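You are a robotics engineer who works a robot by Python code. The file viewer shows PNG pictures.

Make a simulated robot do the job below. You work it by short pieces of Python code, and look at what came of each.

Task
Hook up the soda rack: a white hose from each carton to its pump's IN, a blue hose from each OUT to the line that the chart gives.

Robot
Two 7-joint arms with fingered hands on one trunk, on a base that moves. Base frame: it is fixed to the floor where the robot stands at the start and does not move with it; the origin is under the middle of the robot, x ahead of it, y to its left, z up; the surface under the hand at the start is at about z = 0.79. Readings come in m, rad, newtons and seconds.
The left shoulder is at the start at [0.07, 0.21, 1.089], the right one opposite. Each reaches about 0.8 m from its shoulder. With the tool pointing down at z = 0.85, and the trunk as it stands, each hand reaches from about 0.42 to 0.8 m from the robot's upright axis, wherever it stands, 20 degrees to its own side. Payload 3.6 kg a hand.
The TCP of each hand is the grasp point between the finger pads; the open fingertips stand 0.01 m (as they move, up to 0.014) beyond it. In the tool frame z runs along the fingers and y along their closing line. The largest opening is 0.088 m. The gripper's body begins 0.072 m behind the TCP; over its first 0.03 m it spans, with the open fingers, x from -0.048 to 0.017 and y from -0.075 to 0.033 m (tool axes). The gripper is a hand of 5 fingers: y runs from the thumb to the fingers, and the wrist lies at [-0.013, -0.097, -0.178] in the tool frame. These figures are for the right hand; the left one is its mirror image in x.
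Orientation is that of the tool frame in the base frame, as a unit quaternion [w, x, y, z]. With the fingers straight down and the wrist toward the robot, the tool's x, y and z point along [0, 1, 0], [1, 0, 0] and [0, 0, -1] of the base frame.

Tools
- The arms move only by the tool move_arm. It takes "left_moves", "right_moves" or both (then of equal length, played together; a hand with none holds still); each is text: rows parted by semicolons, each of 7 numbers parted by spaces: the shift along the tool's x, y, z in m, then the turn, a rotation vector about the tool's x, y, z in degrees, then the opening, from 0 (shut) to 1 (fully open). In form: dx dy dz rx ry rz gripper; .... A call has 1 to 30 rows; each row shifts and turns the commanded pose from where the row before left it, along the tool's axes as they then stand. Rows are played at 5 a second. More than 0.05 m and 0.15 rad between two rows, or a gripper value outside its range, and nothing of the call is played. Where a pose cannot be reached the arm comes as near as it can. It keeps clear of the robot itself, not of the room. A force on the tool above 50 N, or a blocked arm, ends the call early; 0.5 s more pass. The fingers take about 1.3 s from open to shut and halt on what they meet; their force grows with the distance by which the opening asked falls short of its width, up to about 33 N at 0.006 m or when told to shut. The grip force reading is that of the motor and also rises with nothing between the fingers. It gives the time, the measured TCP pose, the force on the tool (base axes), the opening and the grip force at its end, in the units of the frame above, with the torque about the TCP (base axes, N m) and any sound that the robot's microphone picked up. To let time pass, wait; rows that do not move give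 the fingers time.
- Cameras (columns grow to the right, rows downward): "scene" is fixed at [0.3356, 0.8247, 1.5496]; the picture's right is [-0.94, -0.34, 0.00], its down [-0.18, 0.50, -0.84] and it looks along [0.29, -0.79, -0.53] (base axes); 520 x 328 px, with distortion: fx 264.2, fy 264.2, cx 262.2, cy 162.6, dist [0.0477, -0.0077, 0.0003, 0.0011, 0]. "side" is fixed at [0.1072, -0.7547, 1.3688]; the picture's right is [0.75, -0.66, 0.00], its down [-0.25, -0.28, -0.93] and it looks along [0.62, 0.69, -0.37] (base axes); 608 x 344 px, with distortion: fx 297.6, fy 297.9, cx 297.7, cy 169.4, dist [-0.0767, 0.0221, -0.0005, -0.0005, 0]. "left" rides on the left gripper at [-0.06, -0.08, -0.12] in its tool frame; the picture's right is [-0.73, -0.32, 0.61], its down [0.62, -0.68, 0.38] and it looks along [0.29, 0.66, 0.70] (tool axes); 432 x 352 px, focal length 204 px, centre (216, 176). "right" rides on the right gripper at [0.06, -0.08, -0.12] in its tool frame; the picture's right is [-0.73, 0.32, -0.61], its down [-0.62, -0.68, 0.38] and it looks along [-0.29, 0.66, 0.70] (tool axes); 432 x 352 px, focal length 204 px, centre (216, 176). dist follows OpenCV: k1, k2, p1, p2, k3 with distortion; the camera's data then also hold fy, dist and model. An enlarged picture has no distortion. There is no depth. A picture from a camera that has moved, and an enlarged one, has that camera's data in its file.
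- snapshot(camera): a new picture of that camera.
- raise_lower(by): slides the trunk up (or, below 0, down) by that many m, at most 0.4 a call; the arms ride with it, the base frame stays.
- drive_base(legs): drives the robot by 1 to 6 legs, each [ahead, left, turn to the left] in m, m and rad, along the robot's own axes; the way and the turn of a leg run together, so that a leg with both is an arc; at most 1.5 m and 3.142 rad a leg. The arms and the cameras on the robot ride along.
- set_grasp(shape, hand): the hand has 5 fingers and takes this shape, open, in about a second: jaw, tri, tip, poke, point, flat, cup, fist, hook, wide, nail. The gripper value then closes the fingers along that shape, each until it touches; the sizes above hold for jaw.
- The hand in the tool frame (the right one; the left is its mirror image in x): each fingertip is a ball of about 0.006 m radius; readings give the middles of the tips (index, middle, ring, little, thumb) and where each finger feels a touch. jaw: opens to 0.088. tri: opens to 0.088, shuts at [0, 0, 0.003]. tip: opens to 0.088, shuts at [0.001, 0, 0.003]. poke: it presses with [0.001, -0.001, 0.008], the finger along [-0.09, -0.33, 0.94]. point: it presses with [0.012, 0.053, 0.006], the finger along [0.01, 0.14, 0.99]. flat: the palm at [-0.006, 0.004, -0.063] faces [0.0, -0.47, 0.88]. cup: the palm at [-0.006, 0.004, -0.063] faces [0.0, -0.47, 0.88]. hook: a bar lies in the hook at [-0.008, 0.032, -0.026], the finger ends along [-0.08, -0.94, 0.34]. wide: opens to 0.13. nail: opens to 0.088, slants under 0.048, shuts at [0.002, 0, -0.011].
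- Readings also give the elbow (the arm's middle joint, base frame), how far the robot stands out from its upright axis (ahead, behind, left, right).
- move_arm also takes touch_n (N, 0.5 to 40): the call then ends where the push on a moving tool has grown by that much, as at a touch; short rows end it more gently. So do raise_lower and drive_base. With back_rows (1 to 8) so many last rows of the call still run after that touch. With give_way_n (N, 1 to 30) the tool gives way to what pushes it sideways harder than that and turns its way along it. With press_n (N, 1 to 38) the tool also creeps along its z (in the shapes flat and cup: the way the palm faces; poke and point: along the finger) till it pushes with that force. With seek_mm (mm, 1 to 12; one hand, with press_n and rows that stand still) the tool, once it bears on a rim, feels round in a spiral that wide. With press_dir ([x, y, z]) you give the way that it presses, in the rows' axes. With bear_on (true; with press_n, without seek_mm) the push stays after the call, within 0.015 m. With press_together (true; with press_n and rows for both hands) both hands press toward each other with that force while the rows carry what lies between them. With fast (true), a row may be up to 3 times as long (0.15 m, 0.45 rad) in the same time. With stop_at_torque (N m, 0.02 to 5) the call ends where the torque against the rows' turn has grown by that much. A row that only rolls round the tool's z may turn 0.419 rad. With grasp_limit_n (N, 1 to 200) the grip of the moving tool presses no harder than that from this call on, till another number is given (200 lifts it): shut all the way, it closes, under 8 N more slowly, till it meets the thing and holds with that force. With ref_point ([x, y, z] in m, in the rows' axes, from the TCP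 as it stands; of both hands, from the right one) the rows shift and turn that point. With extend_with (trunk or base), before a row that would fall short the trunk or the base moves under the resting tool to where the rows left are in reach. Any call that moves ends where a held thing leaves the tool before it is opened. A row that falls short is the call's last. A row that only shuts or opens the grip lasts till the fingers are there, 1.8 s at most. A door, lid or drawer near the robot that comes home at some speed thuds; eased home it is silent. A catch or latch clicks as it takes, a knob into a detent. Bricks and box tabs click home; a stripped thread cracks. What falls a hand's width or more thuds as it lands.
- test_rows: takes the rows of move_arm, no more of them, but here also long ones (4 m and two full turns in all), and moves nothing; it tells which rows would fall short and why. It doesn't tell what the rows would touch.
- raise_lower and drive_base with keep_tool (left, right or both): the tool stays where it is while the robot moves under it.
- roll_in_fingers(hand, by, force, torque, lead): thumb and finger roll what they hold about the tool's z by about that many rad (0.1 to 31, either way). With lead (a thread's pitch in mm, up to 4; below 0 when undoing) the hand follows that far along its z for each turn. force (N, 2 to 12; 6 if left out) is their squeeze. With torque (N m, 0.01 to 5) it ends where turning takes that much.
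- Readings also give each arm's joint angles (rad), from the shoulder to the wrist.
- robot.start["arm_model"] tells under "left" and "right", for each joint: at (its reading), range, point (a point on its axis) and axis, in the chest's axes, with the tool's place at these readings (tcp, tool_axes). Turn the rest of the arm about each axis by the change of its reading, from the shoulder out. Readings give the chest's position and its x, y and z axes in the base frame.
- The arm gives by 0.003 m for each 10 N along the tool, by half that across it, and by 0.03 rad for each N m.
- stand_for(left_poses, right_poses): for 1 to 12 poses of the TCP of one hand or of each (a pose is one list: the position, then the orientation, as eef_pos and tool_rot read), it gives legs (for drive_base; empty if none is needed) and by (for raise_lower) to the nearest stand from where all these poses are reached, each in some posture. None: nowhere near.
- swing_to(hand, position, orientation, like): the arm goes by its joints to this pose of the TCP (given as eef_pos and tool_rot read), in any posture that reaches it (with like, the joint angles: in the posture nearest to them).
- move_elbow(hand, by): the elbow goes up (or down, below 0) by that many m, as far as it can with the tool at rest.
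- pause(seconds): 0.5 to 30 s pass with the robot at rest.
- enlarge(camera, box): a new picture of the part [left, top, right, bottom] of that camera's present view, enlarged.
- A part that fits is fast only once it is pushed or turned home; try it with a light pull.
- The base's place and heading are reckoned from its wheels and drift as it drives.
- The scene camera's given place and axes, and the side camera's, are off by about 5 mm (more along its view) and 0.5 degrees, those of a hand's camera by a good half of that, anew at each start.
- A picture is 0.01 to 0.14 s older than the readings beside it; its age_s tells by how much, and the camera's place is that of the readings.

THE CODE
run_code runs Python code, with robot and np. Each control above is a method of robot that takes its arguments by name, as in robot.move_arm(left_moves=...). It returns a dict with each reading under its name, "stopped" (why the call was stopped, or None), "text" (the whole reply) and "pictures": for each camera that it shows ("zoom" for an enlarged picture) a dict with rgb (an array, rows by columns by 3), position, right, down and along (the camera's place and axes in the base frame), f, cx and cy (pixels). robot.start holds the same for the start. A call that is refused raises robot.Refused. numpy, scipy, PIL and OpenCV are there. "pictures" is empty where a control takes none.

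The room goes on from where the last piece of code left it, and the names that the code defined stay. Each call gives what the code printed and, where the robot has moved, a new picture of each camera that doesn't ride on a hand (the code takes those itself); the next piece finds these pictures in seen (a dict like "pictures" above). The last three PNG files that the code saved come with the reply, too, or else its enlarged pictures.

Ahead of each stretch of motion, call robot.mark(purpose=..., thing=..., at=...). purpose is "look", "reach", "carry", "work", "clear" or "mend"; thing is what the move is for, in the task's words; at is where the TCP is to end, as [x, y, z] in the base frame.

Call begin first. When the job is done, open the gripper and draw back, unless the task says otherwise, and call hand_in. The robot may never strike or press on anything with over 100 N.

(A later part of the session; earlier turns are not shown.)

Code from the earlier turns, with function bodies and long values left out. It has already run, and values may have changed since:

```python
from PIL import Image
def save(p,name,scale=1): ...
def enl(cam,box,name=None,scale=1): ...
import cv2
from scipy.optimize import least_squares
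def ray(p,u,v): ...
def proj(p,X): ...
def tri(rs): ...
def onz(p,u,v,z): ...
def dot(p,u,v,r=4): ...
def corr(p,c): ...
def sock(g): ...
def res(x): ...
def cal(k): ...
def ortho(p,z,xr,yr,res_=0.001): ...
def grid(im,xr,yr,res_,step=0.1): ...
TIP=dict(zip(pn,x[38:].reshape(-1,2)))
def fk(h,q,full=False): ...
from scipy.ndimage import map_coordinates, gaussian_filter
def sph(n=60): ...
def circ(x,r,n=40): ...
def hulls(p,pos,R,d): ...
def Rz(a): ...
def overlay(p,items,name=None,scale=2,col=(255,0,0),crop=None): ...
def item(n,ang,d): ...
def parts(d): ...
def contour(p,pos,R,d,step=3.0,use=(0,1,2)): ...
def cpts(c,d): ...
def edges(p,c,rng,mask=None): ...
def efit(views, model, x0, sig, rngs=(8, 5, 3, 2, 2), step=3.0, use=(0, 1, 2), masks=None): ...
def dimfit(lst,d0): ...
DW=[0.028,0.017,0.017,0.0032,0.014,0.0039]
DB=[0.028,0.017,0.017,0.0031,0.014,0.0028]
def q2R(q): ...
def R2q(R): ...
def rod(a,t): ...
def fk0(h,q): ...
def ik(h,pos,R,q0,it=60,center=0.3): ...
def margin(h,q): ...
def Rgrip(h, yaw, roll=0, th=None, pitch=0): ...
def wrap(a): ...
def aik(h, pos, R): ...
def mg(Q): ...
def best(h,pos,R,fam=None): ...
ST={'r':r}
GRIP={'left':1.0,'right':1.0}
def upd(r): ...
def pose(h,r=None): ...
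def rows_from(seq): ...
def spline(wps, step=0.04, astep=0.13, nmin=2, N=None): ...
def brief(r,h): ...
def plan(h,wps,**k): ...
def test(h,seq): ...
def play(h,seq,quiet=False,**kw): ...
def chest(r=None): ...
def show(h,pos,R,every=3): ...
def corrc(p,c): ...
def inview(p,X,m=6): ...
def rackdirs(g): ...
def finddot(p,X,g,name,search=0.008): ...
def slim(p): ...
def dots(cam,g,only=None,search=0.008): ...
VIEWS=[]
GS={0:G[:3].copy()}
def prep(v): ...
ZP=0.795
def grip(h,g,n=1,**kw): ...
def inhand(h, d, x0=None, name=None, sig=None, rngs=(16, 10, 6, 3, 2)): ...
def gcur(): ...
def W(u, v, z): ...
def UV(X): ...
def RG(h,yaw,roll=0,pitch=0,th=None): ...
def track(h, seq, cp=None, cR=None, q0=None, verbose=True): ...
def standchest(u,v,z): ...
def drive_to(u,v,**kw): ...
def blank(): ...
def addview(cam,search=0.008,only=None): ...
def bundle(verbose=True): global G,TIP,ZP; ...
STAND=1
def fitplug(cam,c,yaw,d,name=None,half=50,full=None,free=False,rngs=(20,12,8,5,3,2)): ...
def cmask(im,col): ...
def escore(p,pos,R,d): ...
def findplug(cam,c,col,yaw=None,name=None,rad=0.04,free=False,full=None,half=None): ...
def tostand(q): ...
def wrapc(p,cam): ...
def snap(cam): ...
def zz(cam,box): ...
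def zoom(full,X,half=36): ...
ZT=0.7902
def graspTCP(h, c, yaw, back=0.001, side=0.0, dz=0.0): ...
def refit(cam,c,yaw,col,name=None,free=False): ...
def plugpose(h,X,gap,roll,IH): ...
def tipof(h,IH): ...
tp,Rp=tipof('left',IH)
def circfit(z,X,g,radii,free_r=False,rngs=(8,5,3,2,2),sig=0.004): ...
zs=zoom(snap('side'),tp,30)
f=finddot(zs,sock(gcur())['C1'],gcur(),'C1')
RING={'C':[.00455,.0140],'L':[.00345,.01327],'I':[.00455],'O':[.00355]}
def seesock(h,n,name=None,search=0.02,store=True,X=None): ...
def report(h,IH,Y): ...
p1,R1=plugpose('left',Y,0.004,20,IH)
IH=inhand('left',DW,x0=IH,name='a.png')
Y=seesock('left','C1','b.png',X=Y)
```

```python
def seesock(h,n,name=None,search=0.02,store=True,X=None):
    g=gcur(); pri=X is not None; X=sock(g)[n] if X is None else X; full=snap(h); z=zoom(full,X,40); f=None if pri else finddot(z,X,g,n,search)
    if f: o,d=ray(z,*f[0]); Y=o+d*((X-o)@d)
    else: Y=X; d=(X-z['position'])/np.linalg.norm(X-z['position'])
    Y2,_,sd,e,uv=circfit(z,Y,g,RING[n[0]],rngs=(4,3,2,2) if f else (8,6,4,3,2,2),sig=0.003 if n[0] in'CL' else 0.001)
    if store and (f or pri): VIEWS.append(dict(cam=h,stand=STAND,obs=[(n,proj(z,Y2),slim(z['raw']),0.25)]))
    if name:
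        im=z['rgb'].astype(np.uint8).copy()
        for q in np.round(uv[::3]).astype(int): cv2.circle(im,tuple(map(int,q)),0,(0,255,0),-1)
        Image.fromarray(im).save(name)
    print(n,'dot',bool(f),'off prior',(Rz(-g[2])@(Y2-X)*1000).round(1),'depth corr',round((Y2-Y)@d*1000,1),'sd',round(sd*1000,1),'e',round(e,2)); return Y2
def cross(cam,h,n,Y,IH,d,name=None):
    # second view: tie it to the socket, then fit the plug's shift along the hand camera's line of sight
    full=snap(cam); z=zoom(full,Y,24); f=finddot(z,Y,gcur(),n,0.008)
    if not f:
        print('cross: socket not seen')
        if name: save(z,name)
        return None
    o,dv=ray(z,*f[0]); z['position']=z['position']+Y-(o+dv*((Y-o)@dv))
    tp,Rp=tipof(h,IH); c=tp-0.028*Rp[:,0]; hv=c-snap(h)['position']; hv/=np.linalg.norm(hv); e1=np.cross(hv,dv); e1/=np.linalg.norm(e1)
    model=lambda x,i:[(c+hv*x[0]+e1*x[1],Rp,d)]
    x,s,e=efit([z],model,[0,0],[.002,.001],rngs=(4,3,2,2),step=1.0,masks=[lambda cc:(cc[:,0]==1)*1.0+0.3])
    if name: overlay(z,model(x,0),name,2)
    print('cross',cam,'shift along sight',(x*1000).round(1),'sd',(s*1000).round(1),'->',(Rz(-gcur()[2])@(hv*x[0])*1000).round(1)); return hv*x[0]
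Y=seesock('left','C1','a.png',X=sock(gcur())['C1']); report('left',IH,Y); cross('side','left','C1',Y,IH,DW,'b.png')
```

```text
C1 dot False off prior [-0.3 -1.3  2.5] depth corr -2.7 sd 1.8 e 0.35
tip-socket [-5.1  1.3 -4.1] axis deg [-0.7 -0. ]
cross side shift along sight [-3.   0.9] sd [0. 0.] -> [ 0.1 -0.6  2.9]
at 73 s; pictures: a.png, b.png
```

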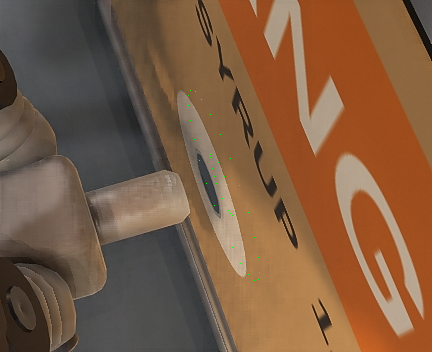

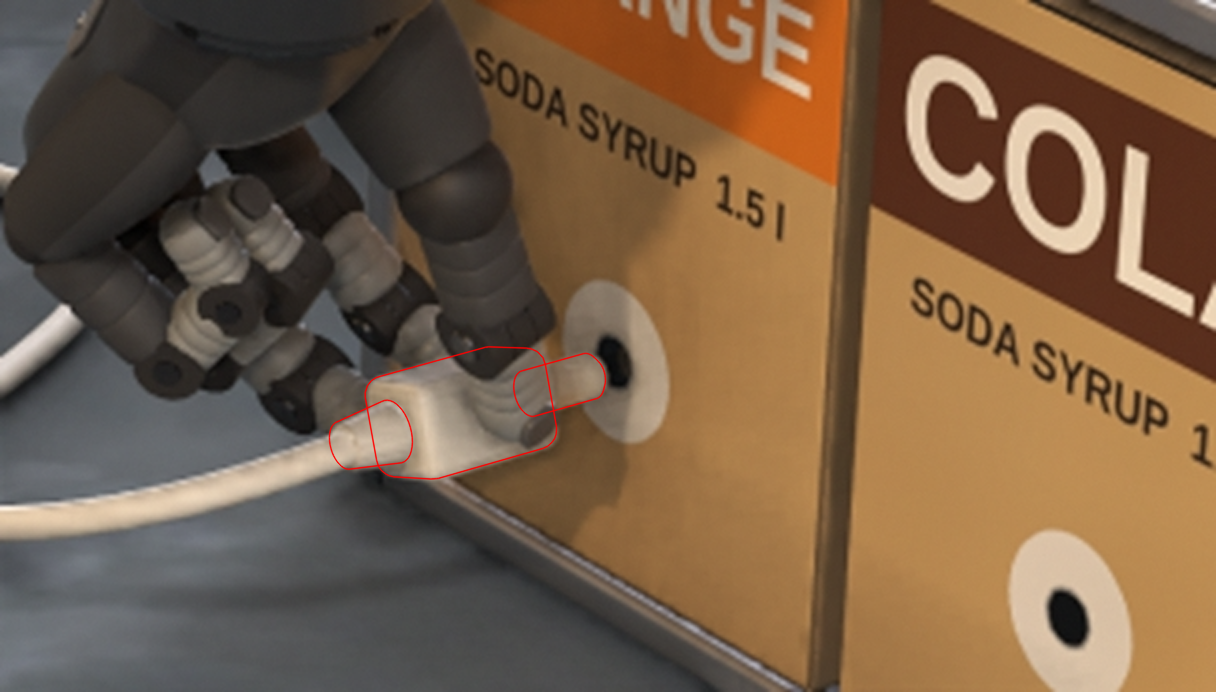

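```python
def planeco(z,X,g):
    n,l=rackdirs(g); H_,W_=z['rgb'].shape[:2]; vv,uu=np.mgrid[0:H_,0:W_]
    D=z['along']+((uu-z['cx'])/z['f'])[...,None]*z['right']+((vv-z['cy'])/z['f'])[...,None]*z['down']; den=D@n; den[den<1e-3]=1e-3
    Q=z['position']+D*(((X-z['position'])@n)/den)[...,None]-X; return np.hypot(Q@l,Q[...,2])
def findsock(z,X,g,n,search=0.007):
    best_=None; nn,l=rackdirs(g); lum=gaussian_filter(z['rgb'].astype(np.float32).max(2),0.6); px=z['f']/np.linalg.norm(X-z['position'])
    for du in(-0.004,0,0.004):
        Xd=X+nn*du; rr=planeco(z,Xd,g); r0=RING[n[0]][0]; M=rr<r0+0.005; ys,xs=np.where(M)
        if len(ys)<20: continue
        sl=(slice(ys.min(),ys.max()+1),slice(xs.min(),xs.max()+1)); T=gaussian_filter((rr>r0).astype(np.float32),0.8)[sl]
        sc=cv2.matchTemplate(lum,T,cv2.TM_CCOEFF_NORMED,mask=M[sl].astype(np.float32)); sc[~np.isfinite(sc)]=0
        jj,ii=np.mgrid[0:sc.shape[0],0:sc.shape[1]]; uv=proj(z,Xd); off=np.array([xs.min(),ys.min()]); u0=proj(z,X)
        sc[np.hypot(ii+uv[0]-off[0]-u0[0],jj+uv[1]-off[1]-u0[1])>search*px]=0; j,i=np.unravel_index(sc.argmax(),sc.shape)
        if best_ is None or sc[j,i]>best_[1]: best_=(uv+[i,j]-off,float(sc[j,i]))
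    return best_
def circfit(z,X,g,n,rngs=(3,2,2),sig=0.003):
    nn,l=rackdirs(g); a=np.linspace(0,2*np.pi,72,endpoint=False); U=np.cos(a)[:,None]*l+np.sin(a)[:,None]*np.array([0,0,1.]); radii=RING[n[0]]
    o=z['position']; dv=(X-o)/np.linalg.norm(X-o); e1=np.cross(dv,l); e1/=np.linalg.norm(e1); B=np.c_[e1,np.cross(dv,e1),dv]
    im=gaussian_filter(z['rgb'].astype(float),(0.6,0.6,0)); ch=[im.max(2),-im[...,2] if n[0]=='C' else im[...,0]]
    x=np.zeros(3); sg=np.array([.002,.002,sig]); pts=lambda x:np.vstack([X+B@x+r_*U for r_ in radii])
    for rng in rngs:
        uv=proj(z,pts(x)); T=np.vstack([np.roll(q,-1,0)-np.roll(q,1,0) for q in np.split(uv,len(radii))]); N=np.c_[T[:,1],-T[:,0]]/np.linalg.norm(T,axis=1)[:,None]
        N*=np.sign(((uv-proj(z,X+B@x))*N).sum(1))[:,None]; s=np.arange(-rng-1,rng+1.01,0.25); ss=s[4:-4]
        I=np.vstack([map_coordinates(ch[k],[uv[72*k:72*k+72,1:]+N[72*k:72*k+72,1:]*s,uv[72*k:72*k+72,:1]+N[72*k:72*k+72,:1]*s],order=1,mode='nearest') for k in range(len(radii))])
        gr=I[:,8:]-I[:,:-8]; j=gr.argmax(1); w=np.clip(gr[np.arange(len(j)),j]/25,0,1)*((j>0)&(j<len(ss)-1)); t=uv+N*ss[j][:,None]
        def f(y):
            e=((proj(z,pts(y[:3]*sg))-t)*N).sum(1)-y[3]*0.3; return np.r_[w*np.sign(e)*np.sqrt(np.log1p((e/0.5)**2))*0.7,y]
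        sol=least_squares(f,np.r_[x/sg,0],max_nfev=15); x=sol.x[:3]*sg
    sd=np.sqrt(np.diag(np.linalg.inv(sol.jac.T@sol.jac)))[:3]*sg
    return X+B@x,sd[2],float(w.mean()),proj(z,pts(x))
def seesock(h,n,name=None,search=0.008,store=True,X=None):
    g=gcur(); X=sock(g)[n] if X is None else X; full=snap(h); z=zoom(full,X,36); f=findsock(z,X,g,n,search)
    o,d=ray(z,*f[0]); Y=o+d*((X-o)@d); Y2,sd,w,uv=circfit(z,Y,g,n,sig=0.002 if n[0] in'CL' else 0.0007)
    if store and f[1]>0.75: VIEWS.append(dict(cam=h,stand=STAND,obs=[(n,proj(z,Y2),slim(z['raw']),0.25)]))
    if name:
        im=z['rgb'].astype(np.uint8).copy()
        for q in np.round(uv[::3]).astype(int): cv2.circle(im,tuple(map(int,q)),0,(0,255,0),-1)
        Image.fromarray(im).save(name)
    print(n,'ncc',round(f[1],2),'off prior',(Rz(-g[2])@(Y2-X)*1000).round(1),'depth corr',round((Y2-Y)@d*1000,1),'sd',round(sd*1000,1),'w',round(w,2)); return Y2 if f[1]>0.7 else None
VIEWS.pop()
Y=seesock('left','C1','a.png'); report('left',IH,Y); dz=cross('side','left','C1',Y,IH,DW)
```

```text
C1 ncc 0.82 off prior [-1.8 -0.1  0. ] depth corr -0.3 sd 1.3 w 0.6
tip-socket [-3.6  0.1 -1.6] axis deg [-0.7 -0. ]
cross side shift along sight [-0.3 -0.2] sd [0. 0.] -> [ 0.  -0.1  0.3]
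at 73 s; pictures: a.png
```

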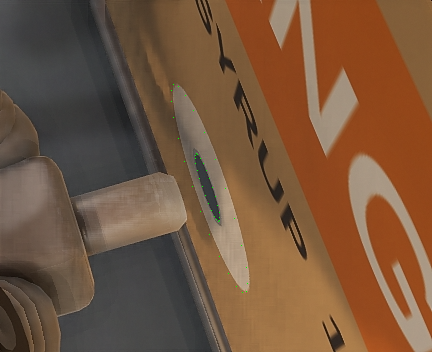

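```python
def push(h,corr,depth,step=0.003,**kw):
    p,R=pose(h); n,l=rackdirs(gcur()); c=corr[0]*l+corr[1]*np.array([0,0,1.]); seq=[(p,R,0)]
    if np.linalg.norm(c)>0: seq.append((p+c,R,0))
    k=int(np.ceil(abs(depth)/step)); seq+=[(p+c+n*depth*(i+1)/k,R,0) for i in range(k)]
    r=play(h,seq,quiet=True,**kw); p1,_=pose(h); A=Rz(-gcur()[2])
    print('moved',(A@(p1-p)*1000).round(1),'F',(A@np.array(r[h+'_contact_force'])).round(1),'w',r[h+'_gripper_width'],'gf',r[h+'_grip_force'],'t',r['time_s'],(r['stopped'] or '')[:70],{k:v for k,v in r.items() if 'sound' in k or 'heard' in k}); return r
r=push('left',(0,0.0013),0.020,touch_n=8)
print([l for l in r['text'].split('\n') if not l.startswith(('right','chest','left_j','left_e'))])
IH=inhand('left',DW,x0=IH,name='a.png'); report('left',IH,Y); save(zoom(snap('side'),Y,24),'b.png')
```

```text
moved [12.8  2.8  0. ] F [-3.4 -1.1  0.4] w 0.0085 gf 13.7 t 75.1 stopped in row 8 (left hand): the force on the tool changed by as much {}
['time_s: 75.1', 'left_tool_rot: [0.215, -0.024, 0.965, -0.15]', 'left_contact_force: [-3.5, -0.6, 0.4]', 'left_wrist_torque: [-0.03, 0.02, -0.04]', 'left_gripper_width: 0.0085', 'left_grip_force: 13.7', 'left_shape: tri', 'left_fingertips: [[-0.0074, 0.0092, 0.0045], [0.0066, 0.013, 0.0033], [0.0208, -0.0036, -0.0554], [0.0311, -0.0052, -0.0591], [0.0003, -0.0128, 0.0029]]', 'left_touch: [[-0.0077, 0.0066, 0.0038], [0.008, 0.0086, 0.0032], -, -, [0.0002, -0.009, 0.0035]]', "left joints allow a turn about the tool's z of: [2.443, -0.349]", 'trunk travel left (down, up): [-0.628, 0.312]', 'robot x, y, heading: [0.2409, -0.0253, -0.152]', 'stands out: [0.725, 0.267, 0.311, 0.491]', "stopped in row 8 (left hand): the force on the tool changed by as much as was asked; the commanded pose now lies on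 the row's line, as far along as the tool got"]
in hand: c [-0.3  0.5 -5.5] rot [ -1.9   1.7 -10.3] sd [0.1 0.  0.7] [1.4 0.8 0.6] e 0.35
tip-socket [ 8.5  1.4 -0.7] axis deg [-3.3 -0. ]
at 75 s; pictures: scene, side, a.png, b.png
```

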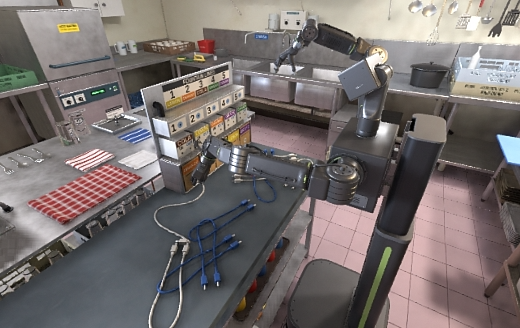

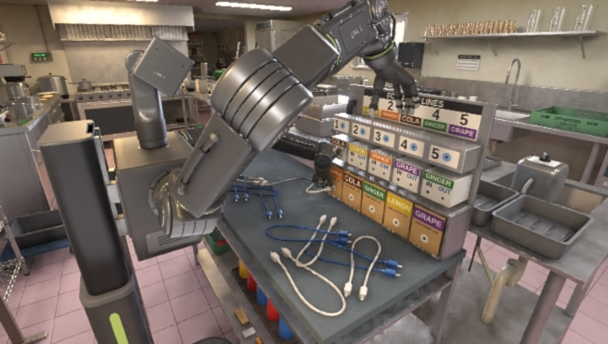

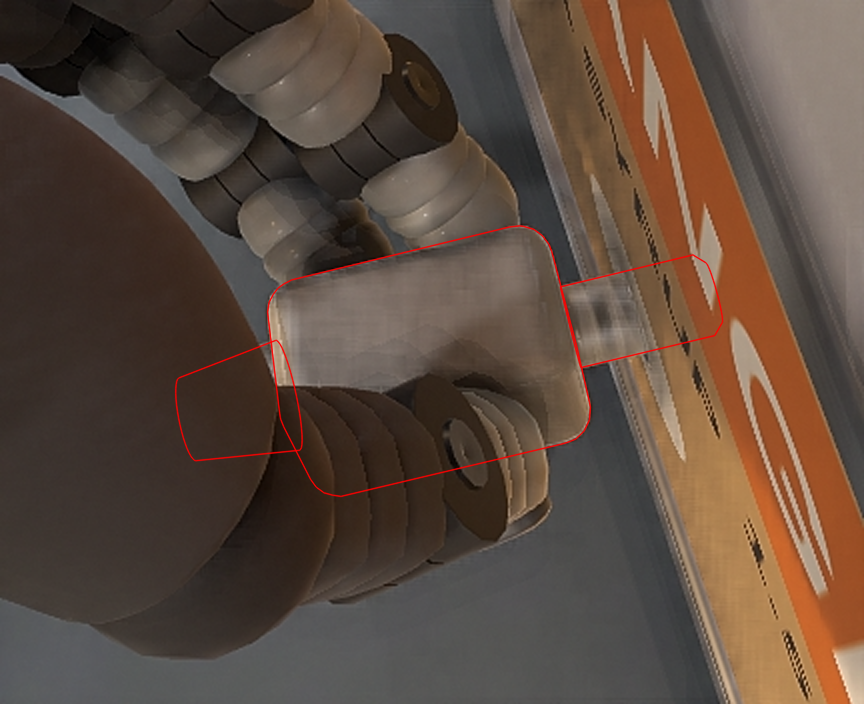

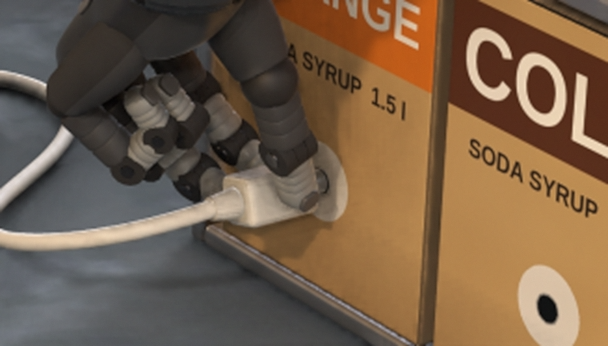

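```python
def home(h,Y,IH,roll,over=0.005,**kw):
    p,R=pose(h); tp,Rp=tipof(h,IH); n,l=rackdirs(gcur()); gap=(Y-tp)@n
    p1,R1=plugpose(h,Y,gap,roll,IH); k=int(np.ceil((gap+0.014+over)/0.0025)); seq=[(p,R,0),(p1,R1,0)]+[(p1+n*(gap+0.014+over)*(i+1)/k,R1,0) for i in range(k)]
    r=play(h,seq,quiet=True,**kw); p2,_=pose(h); A=Rz(-gcur()[2])
    print('moved',(A@(p2-p)*1000).round(1),'F',(A@np.array(r[h+'_contact_force'])).round(1),'T',r[h+'_wrist_torque'],'w',r[h+'_gripper_width'],'gf',r[h+'_grip_force'],'t',r['time_s'],(r['stopped'] or '')[:70],[l for l in r['text'].split('\n') if 'sound' in l or 'click' in l]); return r
r=home('left',Y,IH,20,touch_n=14,grasp_limit_n=18)
IH=inhand('left',DW,x0=IH,name='a.png'); report('left',IH,Y); save(zoom(snap('side'),Y,24),'b.png')
```

```text
moved [ 6.7 -5.2  0.8] F [-2.6  1.2  0.5] T [0.08, -0.07, -0.12] w 0.0092 gf 18.6 t 77.3 stopped in row 6 (left hand): the force on the tool changed by as much []
in hand: c [-0.7  2.5 -5.8] rot [ 1.7  2.7 -8.2] sd [0.1 0.1 1.4] [2.4 1.9 1.3] e 0.21
tip-socket [14.6  0.4 -1.9] axis deg [ 1.7 -2.2]
at 77 s; pictures: scene, side, a.png, b.png
```

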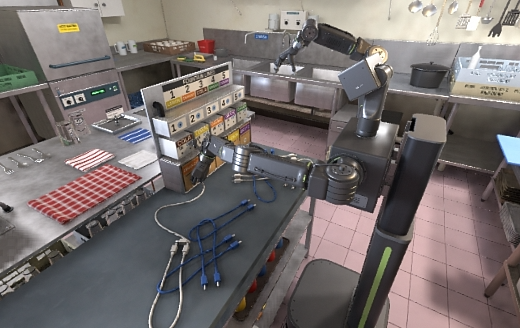

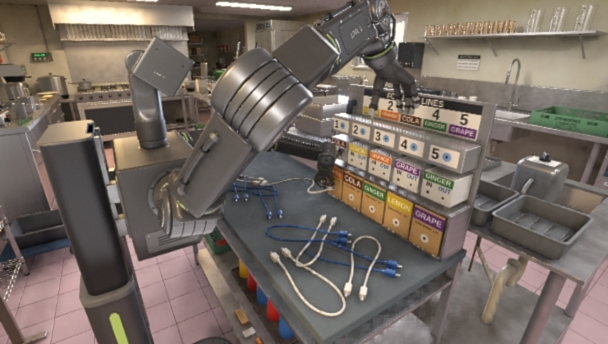

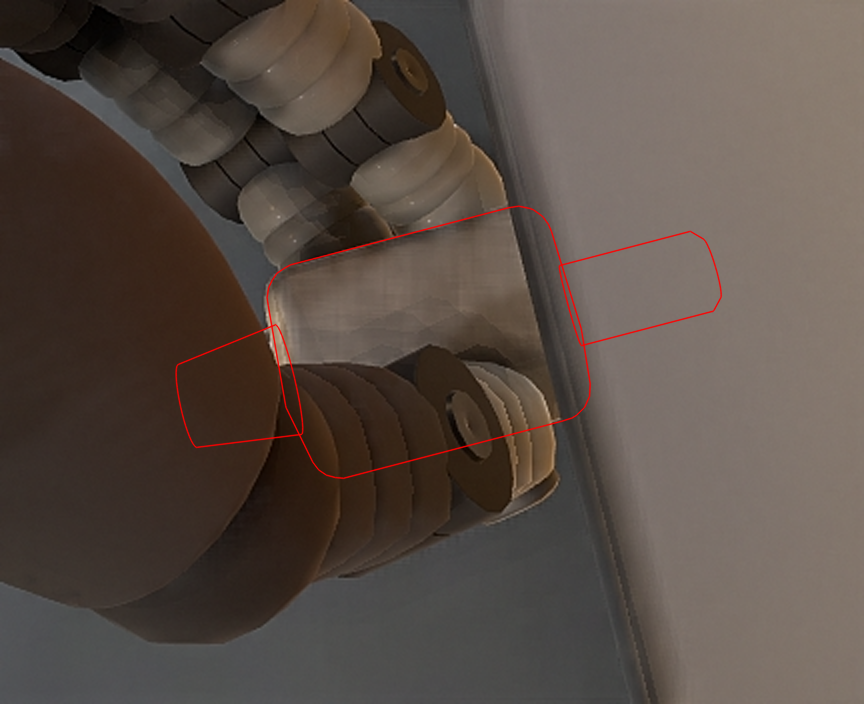

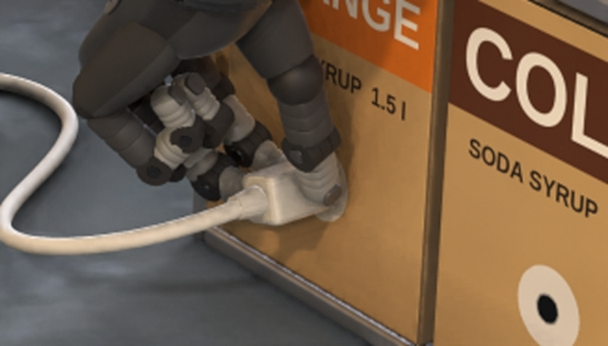

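```python
r=push('left',(0,0),-0.003,step=0.001,touch_n=5)
r=upd(robot.pause(seconds=0.5)); print(Rz(-gcur()[2])@np.array(r['left_mean force']))
IH=inhand('left',DW,x0=IH); report('left',IH,Y); save(zoom(snap('side'),Y,16),'b.png')
```

```text
moved [-1.6  1.1  0.3] F [ 3.5  0.2 -2.8] w 0.0093 gf 18.2 t 78.4  {}
[ 2.4599  0.1169 -2.79  ]
in hand: c [ 0.7  0.6 -5.1] rot [-1.1  2.7 -5.8] sd [0.1 0.  1.1] [2.2 0.9 0.6] e 0.31
tip-socket [14.6  1.3 -0.4] axis deg [ 3.9 -2.5]
at 79 s; pictures: scene, side, b.png
```

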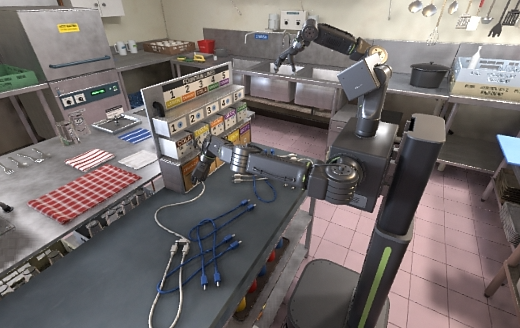

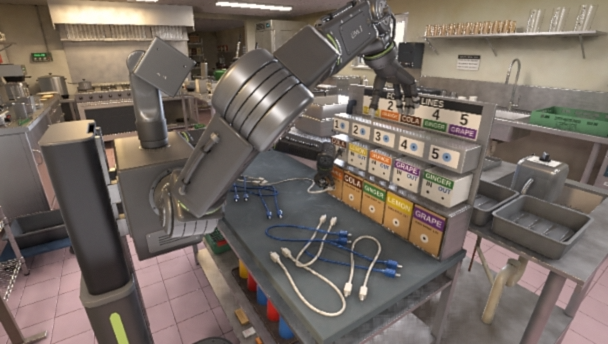

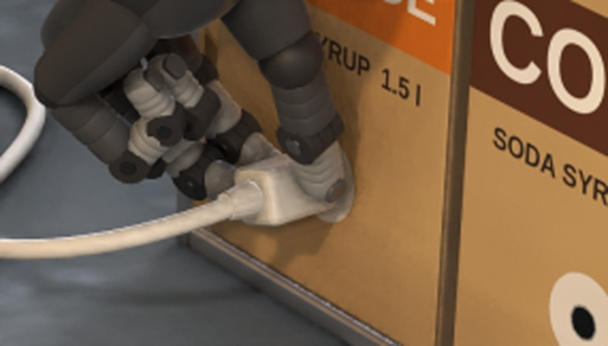

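```python
def rel(x,y,z):
    cp,cR=chest(); hd=np.arctan2(cR[1,0],cR[0,0]); return np.r_[cp[:2],0]+Rz(hd)@np.array([x,y,0])+[0,0,z]
def release(h,more,g=0.38,step=0.035,thing='white hose'):
    p,R=pose(h); n,l=rackdirs(gcur()); robot.mark(purpose='clear',thing=thing,at=np.round(more[-1][0],3).tolist())
    d=-R[:,2]*0.8-n*0.2; d/=np.linalg.norm(d)
    seq=[(p,R,0),(p,R,g)]+spline([(p,R,g),(p+d*0.035,R,g)]+list(more),step=step)[1:]
    track(h,seq); t=test(h,seq)
    if not t.startswith('every'): print(t[:300]); return None
    return play(h,seq)
r=release('left',[(W(0.84,0.22,0.95),RG('left',-25,12),0.38),(rel(0.45,0.33,1.02),RG('left',-70),0.38)])
save(zoom(snap('side'),Y,20),'a.png'); save(zz('scene',[130,150,260,270]),'b.png',2); save(snap('left'),'c.png',2)
```

```text
margins [15, 20, 18, 16, 20, 24, 26, 27, 25, 22, 15, 8, 7, 12, 30, 30] max step 0.5 end [ 0.54  1.76 -0.35  2.2   1.5  -0.91  1.17]
l t84.2 pos [0.7366 0.2297 1.0206] F [0.2, 0.1, 0.1] T [-0.01, 0.0, -0.03] w 0.0346 gf 0.0 q [ 2.4   1.64 -2.07  2.22  1.4  -1.14  1.16] chest [ 0.243 -0.026  1.094]  
    {"left joints allow a turn about the tool's z of": [1.92, -0.873]}
   off aim [-3.1 -0.2  0.6] [-0.08 -0.39  0.16]
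at 84 s; pictures: scene, side, a.png, b.png, c.png
```

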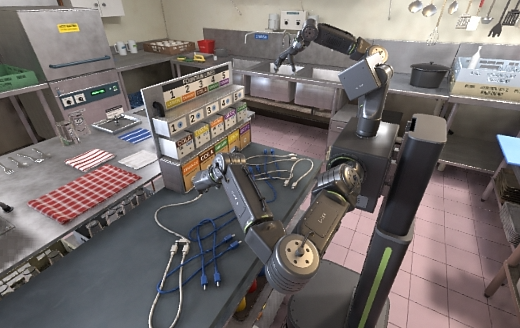

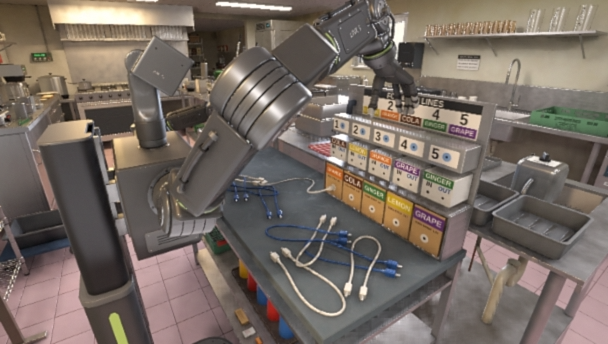

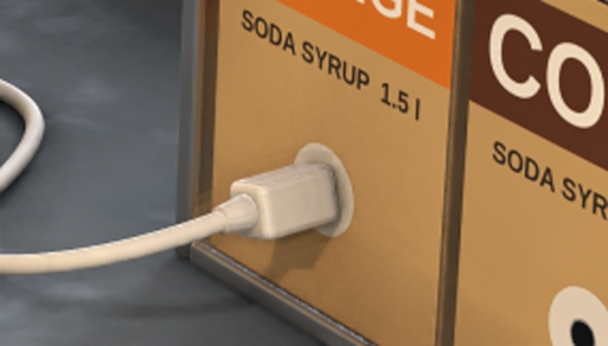

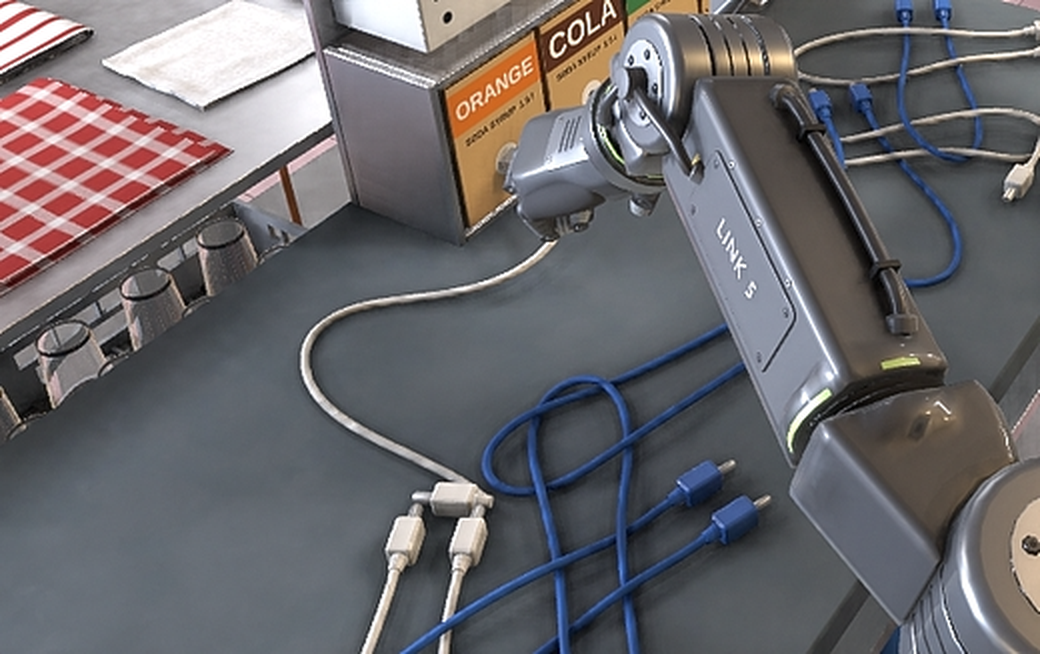

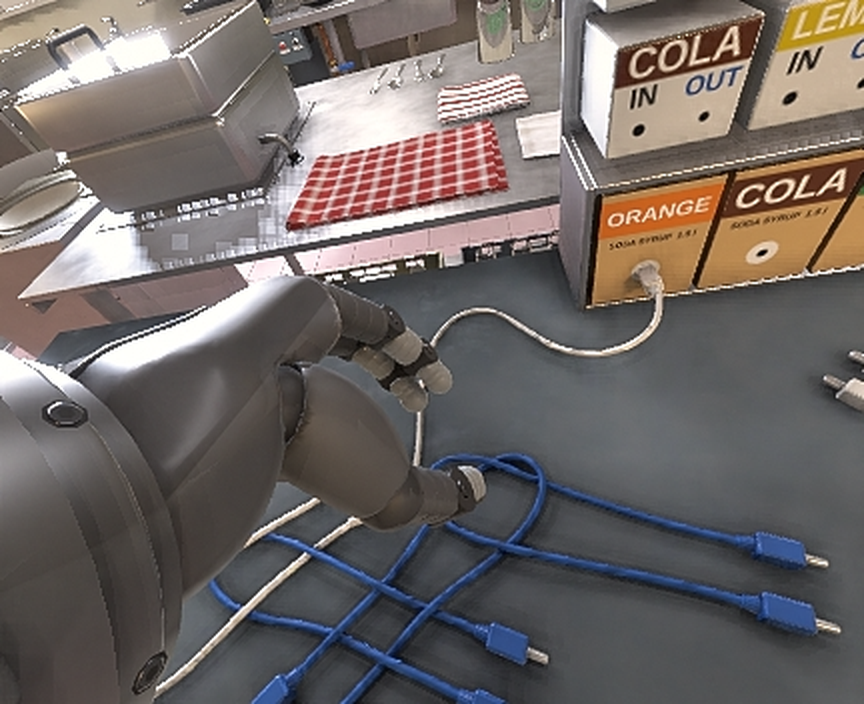

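```python
def newstand(cams=('left','right'),verbose=False):
    global STAND
    k=max(GS)+1; GS[k]=GS[STAND].copy(); STAND=k
    for cam in cams: addview(cam,0.014)
    old=GS[k].copy(); bundle(verbose); print('stand',k,'rack moved',((GS[k]-old)*1000).round(1),'base at',UV(chest()[0]).round(3))
def start_plug(n,a):
    # place of a plug as first seen, in the present frame
    R=Rz(GS[STAND][2]-GS[0][2]); y=np.radians(a); c=np.r_[TIP[n],ZP]-0.028*Rz(y)[:,0]
    return R@(c-np.r_[GS[0][:2],0])+np.r_[GS[STAND][:2],0],y+GS[STAND][2]-GS[0][2]
addview('left'); addview('right')
c,yaw=start_plug('WC2',26); print(UV(c))
robot.mark(purpose='reach',thing='white hose',at=graspTCP('right',c,yaw)[0].round(3).tolist())
r=drive_to(0.244,0.29); newstand(verbose=True)
c,yaw=start_plug('WC2',26); c,yaw,sc=refit('right',c,yaw,'W','a.png')
pg,Rg=graspTCP('right',c,yaw); cp,cR=chest(); pa=pg+[0,0,0.10]-0.02*Rz(yaw)[:,0]
show('right',cR.T@(pa-cp),cR.T@Rg,2)
```

```text
left ['I1', 'O1', 'C2', 'I2']
right ['O1', 'C2', 'I2', 'O2', 'C3', 'I3', 'O3', 'L3', 'C4', 'I4', 'O4', 'L4', 'C5', 'I5', 'O5', 'L5']
[ 0.8362 -0.0136  0.7987]
drove [-0.001  0.279] 0 now [0.245 0.294 1.093] hd -0.0037 [0.2794, 0.249, -0.151] t 86.6 
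left []
right ['I1', 'O1', 'L1', 'C2', 'I2', 'O2', 'L2', 'C3', 'I3', 'O3', 'L3', 'C4', 'I4']
scene [ 0.1 -2.3 -1.5  2.  -0.6 -5.6]
side [ 0.5 -0.1 -0.9  5.9 -3.  -2.2]
left [ 1.  -2.2 -6.1 -1.8 -2.8  5.4]
right [ -1.    1.   -6.8  -3.    0.9 -10. ]
G [ 0.9422 -0.2176 -0.1509  0.1122  0.8374  0.9836  1.0999  0.0131  0.0282  0.0251 -0.025  -0.005 ] ZP 0.7987 rms 0.56 max 5.5 {1: [0.9438, -0.2166, -0.1473], 2: [0.944, -0.2168, -0.148]}
view err [0.6 0.7 0.9 1.7 1.4 2.3]
stand 2 rack moved [-0.2  0.1  1.2] base at [0.245 0.295 1.093]
refit [ 0.8361 -0.0135  0.7987] yaw 34.8 moved [ 0.2 -0.1  0. ] score 70
16 [ 2.22  0.95 -2.53  1.94  0.87 -0.95  2.39] [ 0.24 -0.45  0.1 ] 0.03
18 [ 2.08  1.03 -2.34  1.94  0.85 -1.04  2.3 ] [ 0.23 -0.46  0.07] 0.23
20 [ 1.9   1.1  -2.09  1.94  0.81 -1.13  2.21] [ 0.23 -0.47  0.04] 0.28
22 [ 1.66  1.14 -1.79  1.94  0.77 -1.21  2.12] [ 0.22 -0.48  0.01] 0.2
24 [ 1.38  1.15 -1.46  1.94  0.73 -1.29  2.03] [ 0.22 -0.48 -0.03] 0.12
26 [ 1.12  1.12 -1.14  1.94  0.67 -1.37  1.94] [ 0.22 -0.47 -0.06] 0.04
106 [ 2.22  0.95 -2.53  1.94 -2.27  0.95 -0.75] [ 0.24 -0.45  0.1 ] 0.03
108 [ 2.08  1.03 -2.34  1.94 -2.29  1.04 -0.84] [ 0.23 -0.46  0.07] 0.23
110 [ 1.9   1.1  -2.09  1.94 -2.33  1.13 -0.93] [ 0.23 -0.47  0.04] 0.28
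112 [ 1.66  1.14 -1.79  1.94 -2.37  1.21 -1.02] [ 0.22 -0.48  0.01] 0.2
114 [ 1.38  1.15 -1.46  1.94 -2.41  1.29 -1.11] [ 0.22 -0.48 -0.03] 0.12
116 [ 1.12  1.12 -1.14  1.94 -2.47  1.37 -1.2 ] [ 0.22 -0.47 -0.06] 0.04
190 [-0.73  2.5   0.22  1.94  0.89 -0.68  2.7 ] [ 0.26 -0.39  0.17] 0.06
192 [-0.77  2.4   0.33  1.94  0.89 -0.77  2.59] [ 0.25 -0.41  0.15] 0.17
194 [-0.83  2.29  0.45  1.94  0.89 -0.86  2.49] [ 0.24 -0.43  0.12] 0.27
196 [-0.92  2.19  0.61  1.94  0.87 -0.95  2.39] [ 0.24 -0.45  0.1 ] 0.23
198 [-1.06  2.11  0.8   1.94  0.85 -1.04  2.3 ] [ 0.23 -0.46  0.07] 0.09
280 [-0.73  2.5   0.22  1.94 -2.26  0.68 -0.44] [ 0.26 -0.39  0.17] 0.06
282 [-0.77  2.4   0.33  1.94 -2.25  0.77 -0.55] [ 0.25 -0.41  0.15] 0.17
284 [-0.83  2.29  0.45  1.94 -2.25  0.86 -0.65] [ 0.24 -0.43  0.12] 0.27
286 [-0.92  2.19  0.61  1.94 -2.27  0.95 -0.75] [ 0.24 -0.45  0.1 ] 0.23
288 [-1.06  2.11  0.8   1.94 -2.29  1.04 -0.84] [ 0.23 -0.46  0.07] 0.09
at 87 s; pictures: scene, side, a.png
```

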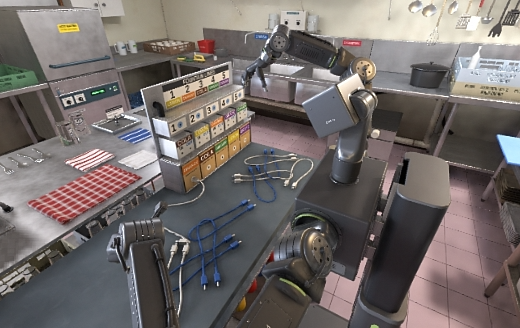

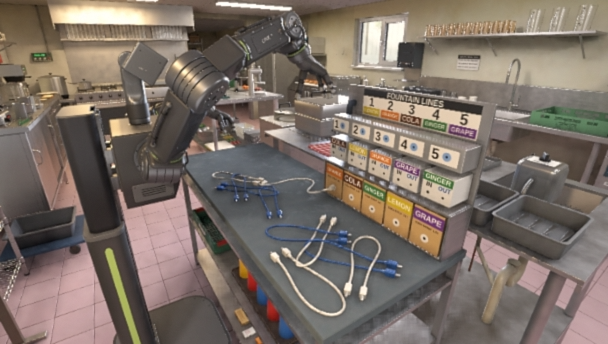

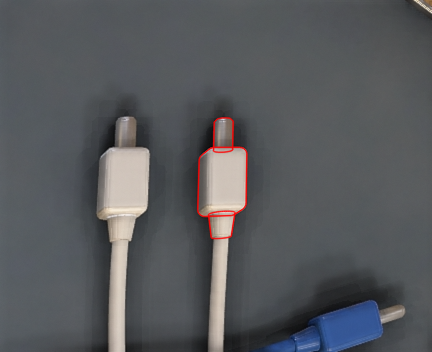

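```python
def swing(h,pos,R,like,go=True):
    cp,cR=chest(); Q,E=aik(h,cR.T@(pos-cp),cR.T@R); m=mg(Q); ql=Q[np.argmin(np.abs(Q-like).sum(1)+5*np.clip(0.25-m,0,None))]; q0=np.array(ST['r'][h+'_joint angles'])
    print(ql.round(2),[UV(cp+cR@fk0(h,q0+t*(ql-q0))[0]).round(2).tolist() for t in np.linspace(0,1,7)])
    if go: r=upd(robot.swing_to(hand=h,position=pos.tolist(),orientation=R2q(R),like=ql.tolist())); brief(r,h); return r
swing('right',pa,Rg,np.array([1.9,1.1,-2.09,1.94,0.81,-1.13,2.21]),go=False)
```

```text
[ 1.9   1.1  -2.09  1.94  0.81 -1.13  2.21] [[0.73, -0.01, 1.25], [0.69, -0.17, 1.21], [0.67, -0.25, 1.1], [0.69, -0.25, 0.99], [0.74, -0.17, 0.92], [0.79, -0.09, 0.89], [0.82, -0.03, 0.9]]
at 87 s; pictures: none, as the robot has not moved
```

```python
upd(robot.set_grasp(shape='tri',hand='right'))
r=swing('right',pa,Rg,np.array([1.9,1.1,-2.09,1.94,0.81,-1.13,2.21]))
addview('right')
r=play('right',plan('right',[(pg+[0,0,0.025],Rg,0.35)],step=0.025)); print(r['right_fingertips'])
c,yaw,sc=refit('right',c,yaw,'W','a.png'); addview('right')
save(zoom(snap('scene'),c,25),'b.png')
```

```text
[ 1.89  1.1  -2.09  1.94  0.81 -1.13  2.21] [[0.73, -0.01, 1.25], [0.69, -0.17, 1.21], [0.67, -0.26, 1.1], [0.69, -0.25, 0.99], [0.74, -0.18, 0.92], [0.79, -0.09, 0.89], [0.82, -0.03, 0.9]]
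r t92.2 pos [ 0.8018 -0.1474  0.9041] F [0.8, -1.3, -0.5] T [0.02, -0.01, -0.02] w 0.0864 gf 0.0 q [ 1.76  1.13 -1.95  1.95  0.77 -1.17  2.18] chest [0.283 0.252 1.101]  
right ['C2', 'C3', 'I3', 'O3', 'C4', 'I4', 'O4', 'C5', 'I5', 'O5']
r t93.7 pos [ 0.8194 -0.1398  0.8283] F [0.0, -0.1, 0.4] T [-0.02, 0.02, 0.01] w 0.0313 gf 6.2 q [ 1.61  1.02 -1.99  1.83  0.64 -1.07  2.31] chest [0.284 0.252 1.094]  
    {"right joints allow a turn about the tool's z of": [2.094, -3.142]}
   off aim [-0.9 -0.6 -0.2] [-0.04  0.03  0.11]
[[0.0065, 0.0186, 0.0034], [-0.0064, 0.0194, 0.0034], [-0.0203, -0.0058, -0.0472], [-0.0313, -0.0069, -0.0518], [-0.0003, -0.0182, 0.0011]]
refit [ 0.8367 -0.0146  0.7987] yaw 35.1 moved [ 0.5 -1.1  0. ] score 49
right ['C2', 'C3', 'C4', 'C5']
at 94 s; pictures: scene, side, a.png, b.png
```

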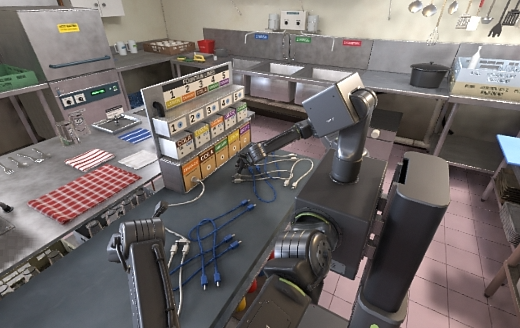

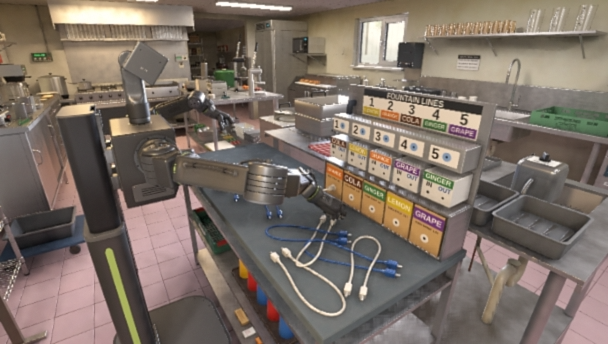

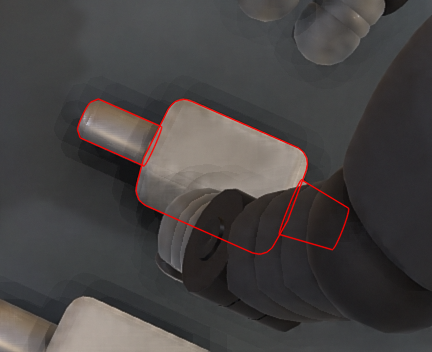

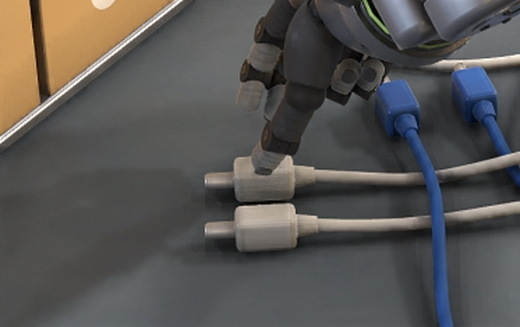

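```python
bundle(); c,yaw,sc=refit('right',c,yaw,'W')
def take(h,c,yaw,col,name='a.png',force=15,dz=-0.002,side=0.0,back=0.001):
    pg,Rg=graspTCP(h,c,yaw,dz=dz,side=side,back=back)
    r=play(h,plan(h,[(pg,Rg,GRIP[h])],step=0.006),touch_n=3)
    if pose(h)[0][2]>pg[2]-dz+0.0025: print('stopped high'); save(zoom(snap(h),c,60),name); return None
    r=grip(h,0.0,grasp_limit_n=force); p,R=pose(h)
    print('   touch heights',[None if t is None else round(float((p+R@t)[2]-ZT)*1000,1) for t in r.get(h+'_touch',[])])
    return inhand(h,DW if col=='W' else DB,name=name)
def brief(r,h):
    print(h[0],'t%.1f'%r['time_s'],'at',UV(r[h+'_eef_pos']).round(4),'F',(Rz(-gcur()[2])@np.array(r[h+'_contact_force'])).round(1),'w',r[h+'_gripper_width'],'gf',r[h+'_grip_force'],'q',np.round(r[h+'_joint angles'],2),'chest z',round(r['chest position'][2],3),('STOP '+r['stopped'][:110]) if r['stopped'] else '')
    ex={k:v for k,v in r.items() if k not in robot.start and k not in('pictures','text','stopped') and 'joints allow' not in k and 'mean force' not in k and not k.startswith('stopped')}
    if ex: print('   ',{k:([None if t is None else (np.array(t)*1000).round().astype(int).tolist() for t in v] if 'touch' in k else v) for k,v in ex.items()})
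IH=take('right',c,yaw,'W')
```

```text
scene [-0.5 -2.3 -1.1  1.9  0.2 -5. ]
side [-0.8  0.  -0.5  5.9 -2.  -1.8]
left [ 1.1 -2.1 -6.  -1.5 -2.5  6.1]
right [-1.7  1.1 -6.8 -4.6  1.  -8.8]
G [ 0.9416 -0.2177 -0.1521  0.1121  0.8374  0.9836  1.0997  0.0131  0.0281  0.025  -0.025  -0.005 ] ZP 0.7987 rms 0.56 max 5.5 {1: [0.9435, -0.2166, -0.149], 2: [0.9432, -0.2162, -0.1492]}
view err [0.6 0.7 1.2 1.9 1.3 2.4]
refit [ 0.8376 -0.0144  0.7987] yaw 35.1 moved [0.1 0.8 0. ] score 49
r t95.8 at [ 0.8358 -0.0155  0.8034] F [ 0.5 -0.7  0. ] w 0.03 gf 0.0 q [ 1.55  1.   -1.98  1.79  0.58 -1.05  2.36] chest z 1.094 STOP stopped in row 6 (right hand): the force on the tool changed by as much as was asked; the commanded pose now l
    {'right_touch': [None, [-10, 20, 10], None, None, None]}
   off aim [ 0.1 -0.2  1.9] [-0.04  0.03 -0.16]
r t97.5 at [ 0.8357 -0.0156  0.8034] F [ 0.3 -0.1  0.1] w 0.0118 gf 10.4 q [ 1.55  1.   -1.98  1.79  0.58 -1.05  2.36] chest z 1.094 
    {'right_touch': [[8, 8, 3], [-8, 8, 4], None, None, [0, -9, 2]]}
   tips [0.0071, 0.0122, 0.0037] [-0.0069, 0.0126, 0.0031] [0.001, -0.0133, 0.0017]
   touch heights [14.5, 6.6, None, None, 11.7]
in hand: c [ 2.   1.7 -3.4] rot [ 2.7  1.  -1.3] sd [0.1 0.  0.5] [1.2 0.6 0.4] e 0.29
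at 97 s; pictures: scene, side, a.png
```

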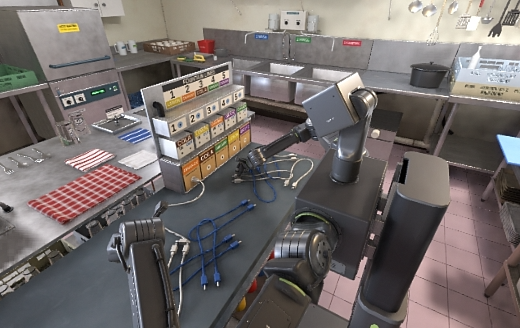

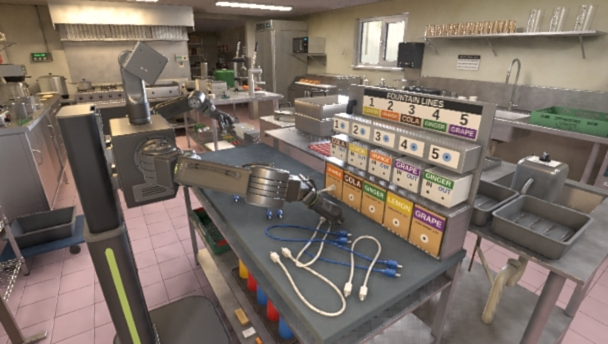

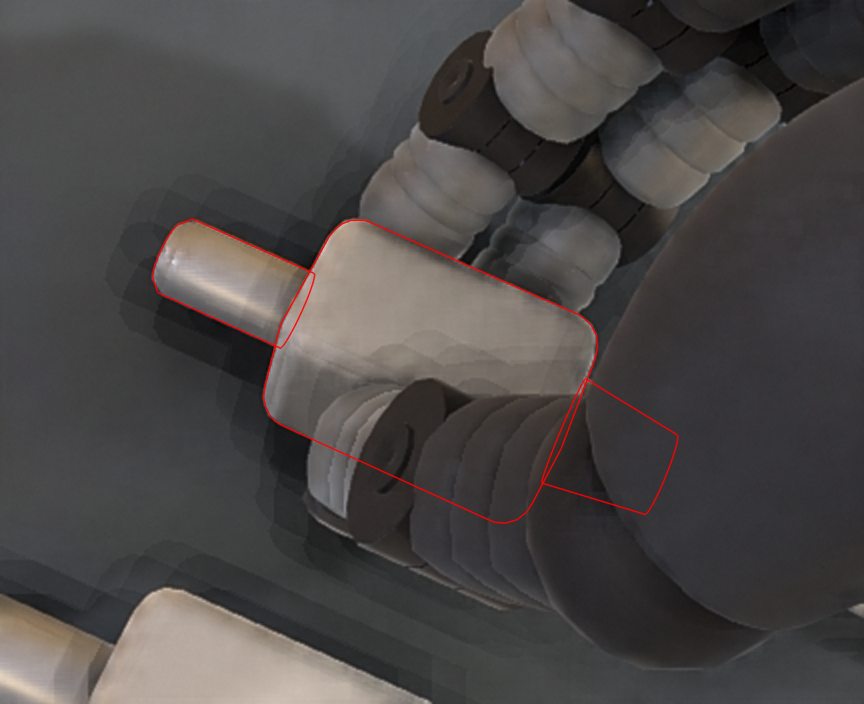

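```python
def approach(h,n,IH,roll,via,gap=0.012,step=0.03,thing='white hose',astep=0.12,**kw):
    X=sock(gcur())[n]; p1,R1=plugpose(h,X,gap,roll,IH); nn=rackdirs(gcur())[0]
    seq=plan(h,list(via)+[(p1-nn*0.02+[0,0,0.002],R1,0),(p1,R1,0)],step=step,astep=astep)
    track(h,seq); t=test(h,seq)
    if not t.startswith('every'): print(t[:400]); return None
    robot.mark(purpose='carry',thing=thing,at=plugpose(h,X,-0.014,roll,IH)[0].round(3).tolist())
    return play(h,seq,**kw)
def cross(cam,h,n,Y,IH,d,name=None):
    full=snap(cam)
    if not inview(full,Y): print('cross: not in view'); return None
    dist=np.linalg.norm(Y-full['position']); z=zoom(full,Y,int(max(full['rgb'].shape[1]/14,full['f']*0.05/dist))); f=findsock(z,Y,gcur(),n,0.008)
    if f[1]<0.8:
        print('cross: socket not seen',round(f[1],2))
        if name: save(z,name)
        return None
    o,dv=ray(z,*f[0]); Y1=o+dv*((Y-o)@dv); Y1=circfit(z,Y1,gcur(),n,sig=1e-4)[0]; z['position']=z['position']+Y-Y1
    tp,Rp=tipof(h,IH); c=tp-0.028*Rp[:,0]; hv=c-snap(h)['position']; hv/=np.linalg.norm(hv); e1=np.cross(hv,dv); e1/=np.linalg.norm(e1)
    model=lambda x,i:[(c+hv*x[0]+e1*x[1],Rp,d)]; px=z['f']*0.001/dist
    x,s,e=efit([z],model,[0,0],[.002,.0007],rngs=tuple(max(2,k*px) for k in(2.5,1.5,1,0.7)),step=1.0,masks=[lambda cc:(cc[:,0]==1)*1.0+0.3])
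    if name:
        im=overlay(z,model(x,0),None,2); u,v=(proj(z,c+0.015*Rp[:,0])*2).astype(int); k=int(max(150,px*2*45)); Image.fromarray(im[max(0,v-int(k*.7)):v+int(k*.7),max(0,u-k):u+k]).save(name)
    print('cross',cam,'shift',(x*1000).round(1),'->',(Rz(-gcur()[2])@(hv*x[0])*1000).round(1),'ncc',round(f[1],2)); return hv*x[0]
p0,R0=pose('right'); ROLL=12
r=approach('right','C2',IH,ROLL,[(p0+[0.005,0,0.025],R0,0)])
IH=inhand('right',DW,x0=IH,name='a.png'); Y=seesock('right','C2'); report('right',IH,Y); dz=cross('scene','right','C2',Y,IH,DW,'b.png'); dz2=cross('side','right','C2',Y,IH,DW,'c.png')
```

```text
margins [38, 39, 34, 31, 28, 22, 20, 24, 27] max step 0.14 end [ 1.77  0.42 -2.28  1.22  1.27 -1.13  2.71]
r t99.9 at [0.928  0.0371 0.8403] F [-0.9 -0.2  0.1] w 0.012 gf 10.3 q [ 1.63  0.5  -1.99  1.23  1.07 -1.29  2.65] chest z 1.094 
    {'right_touch': [[6, 7, 4], [-7, 8, 3], None, None, [0, -10, 2]]}
   off aim [ 2.  -0.  -0.1] [-0.22 -0.   -0.19]
in hand: c [-0.6  2.1 -4.4] rot [ 4.5 -1.8  2.8] sd [0.1 0.  0.5] [1.5 0.7 0.6] e 0.28
C2 ncc 0.94 off prior [ 0.2 -1.5 -1.4] depth corr 1.9 sd 0.7 w 0.59
tip-socket [-12.9   3.9   2. ] axis deg [3.3 3.6]
cross scene shift [ 1.8 -0.8] -> [ 0.1 -0.6 -1.6] ncc 0.95
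cross: socket not seen 0.8
at 101 s; pictures: scene, side, a.png, b.png, c.png
```

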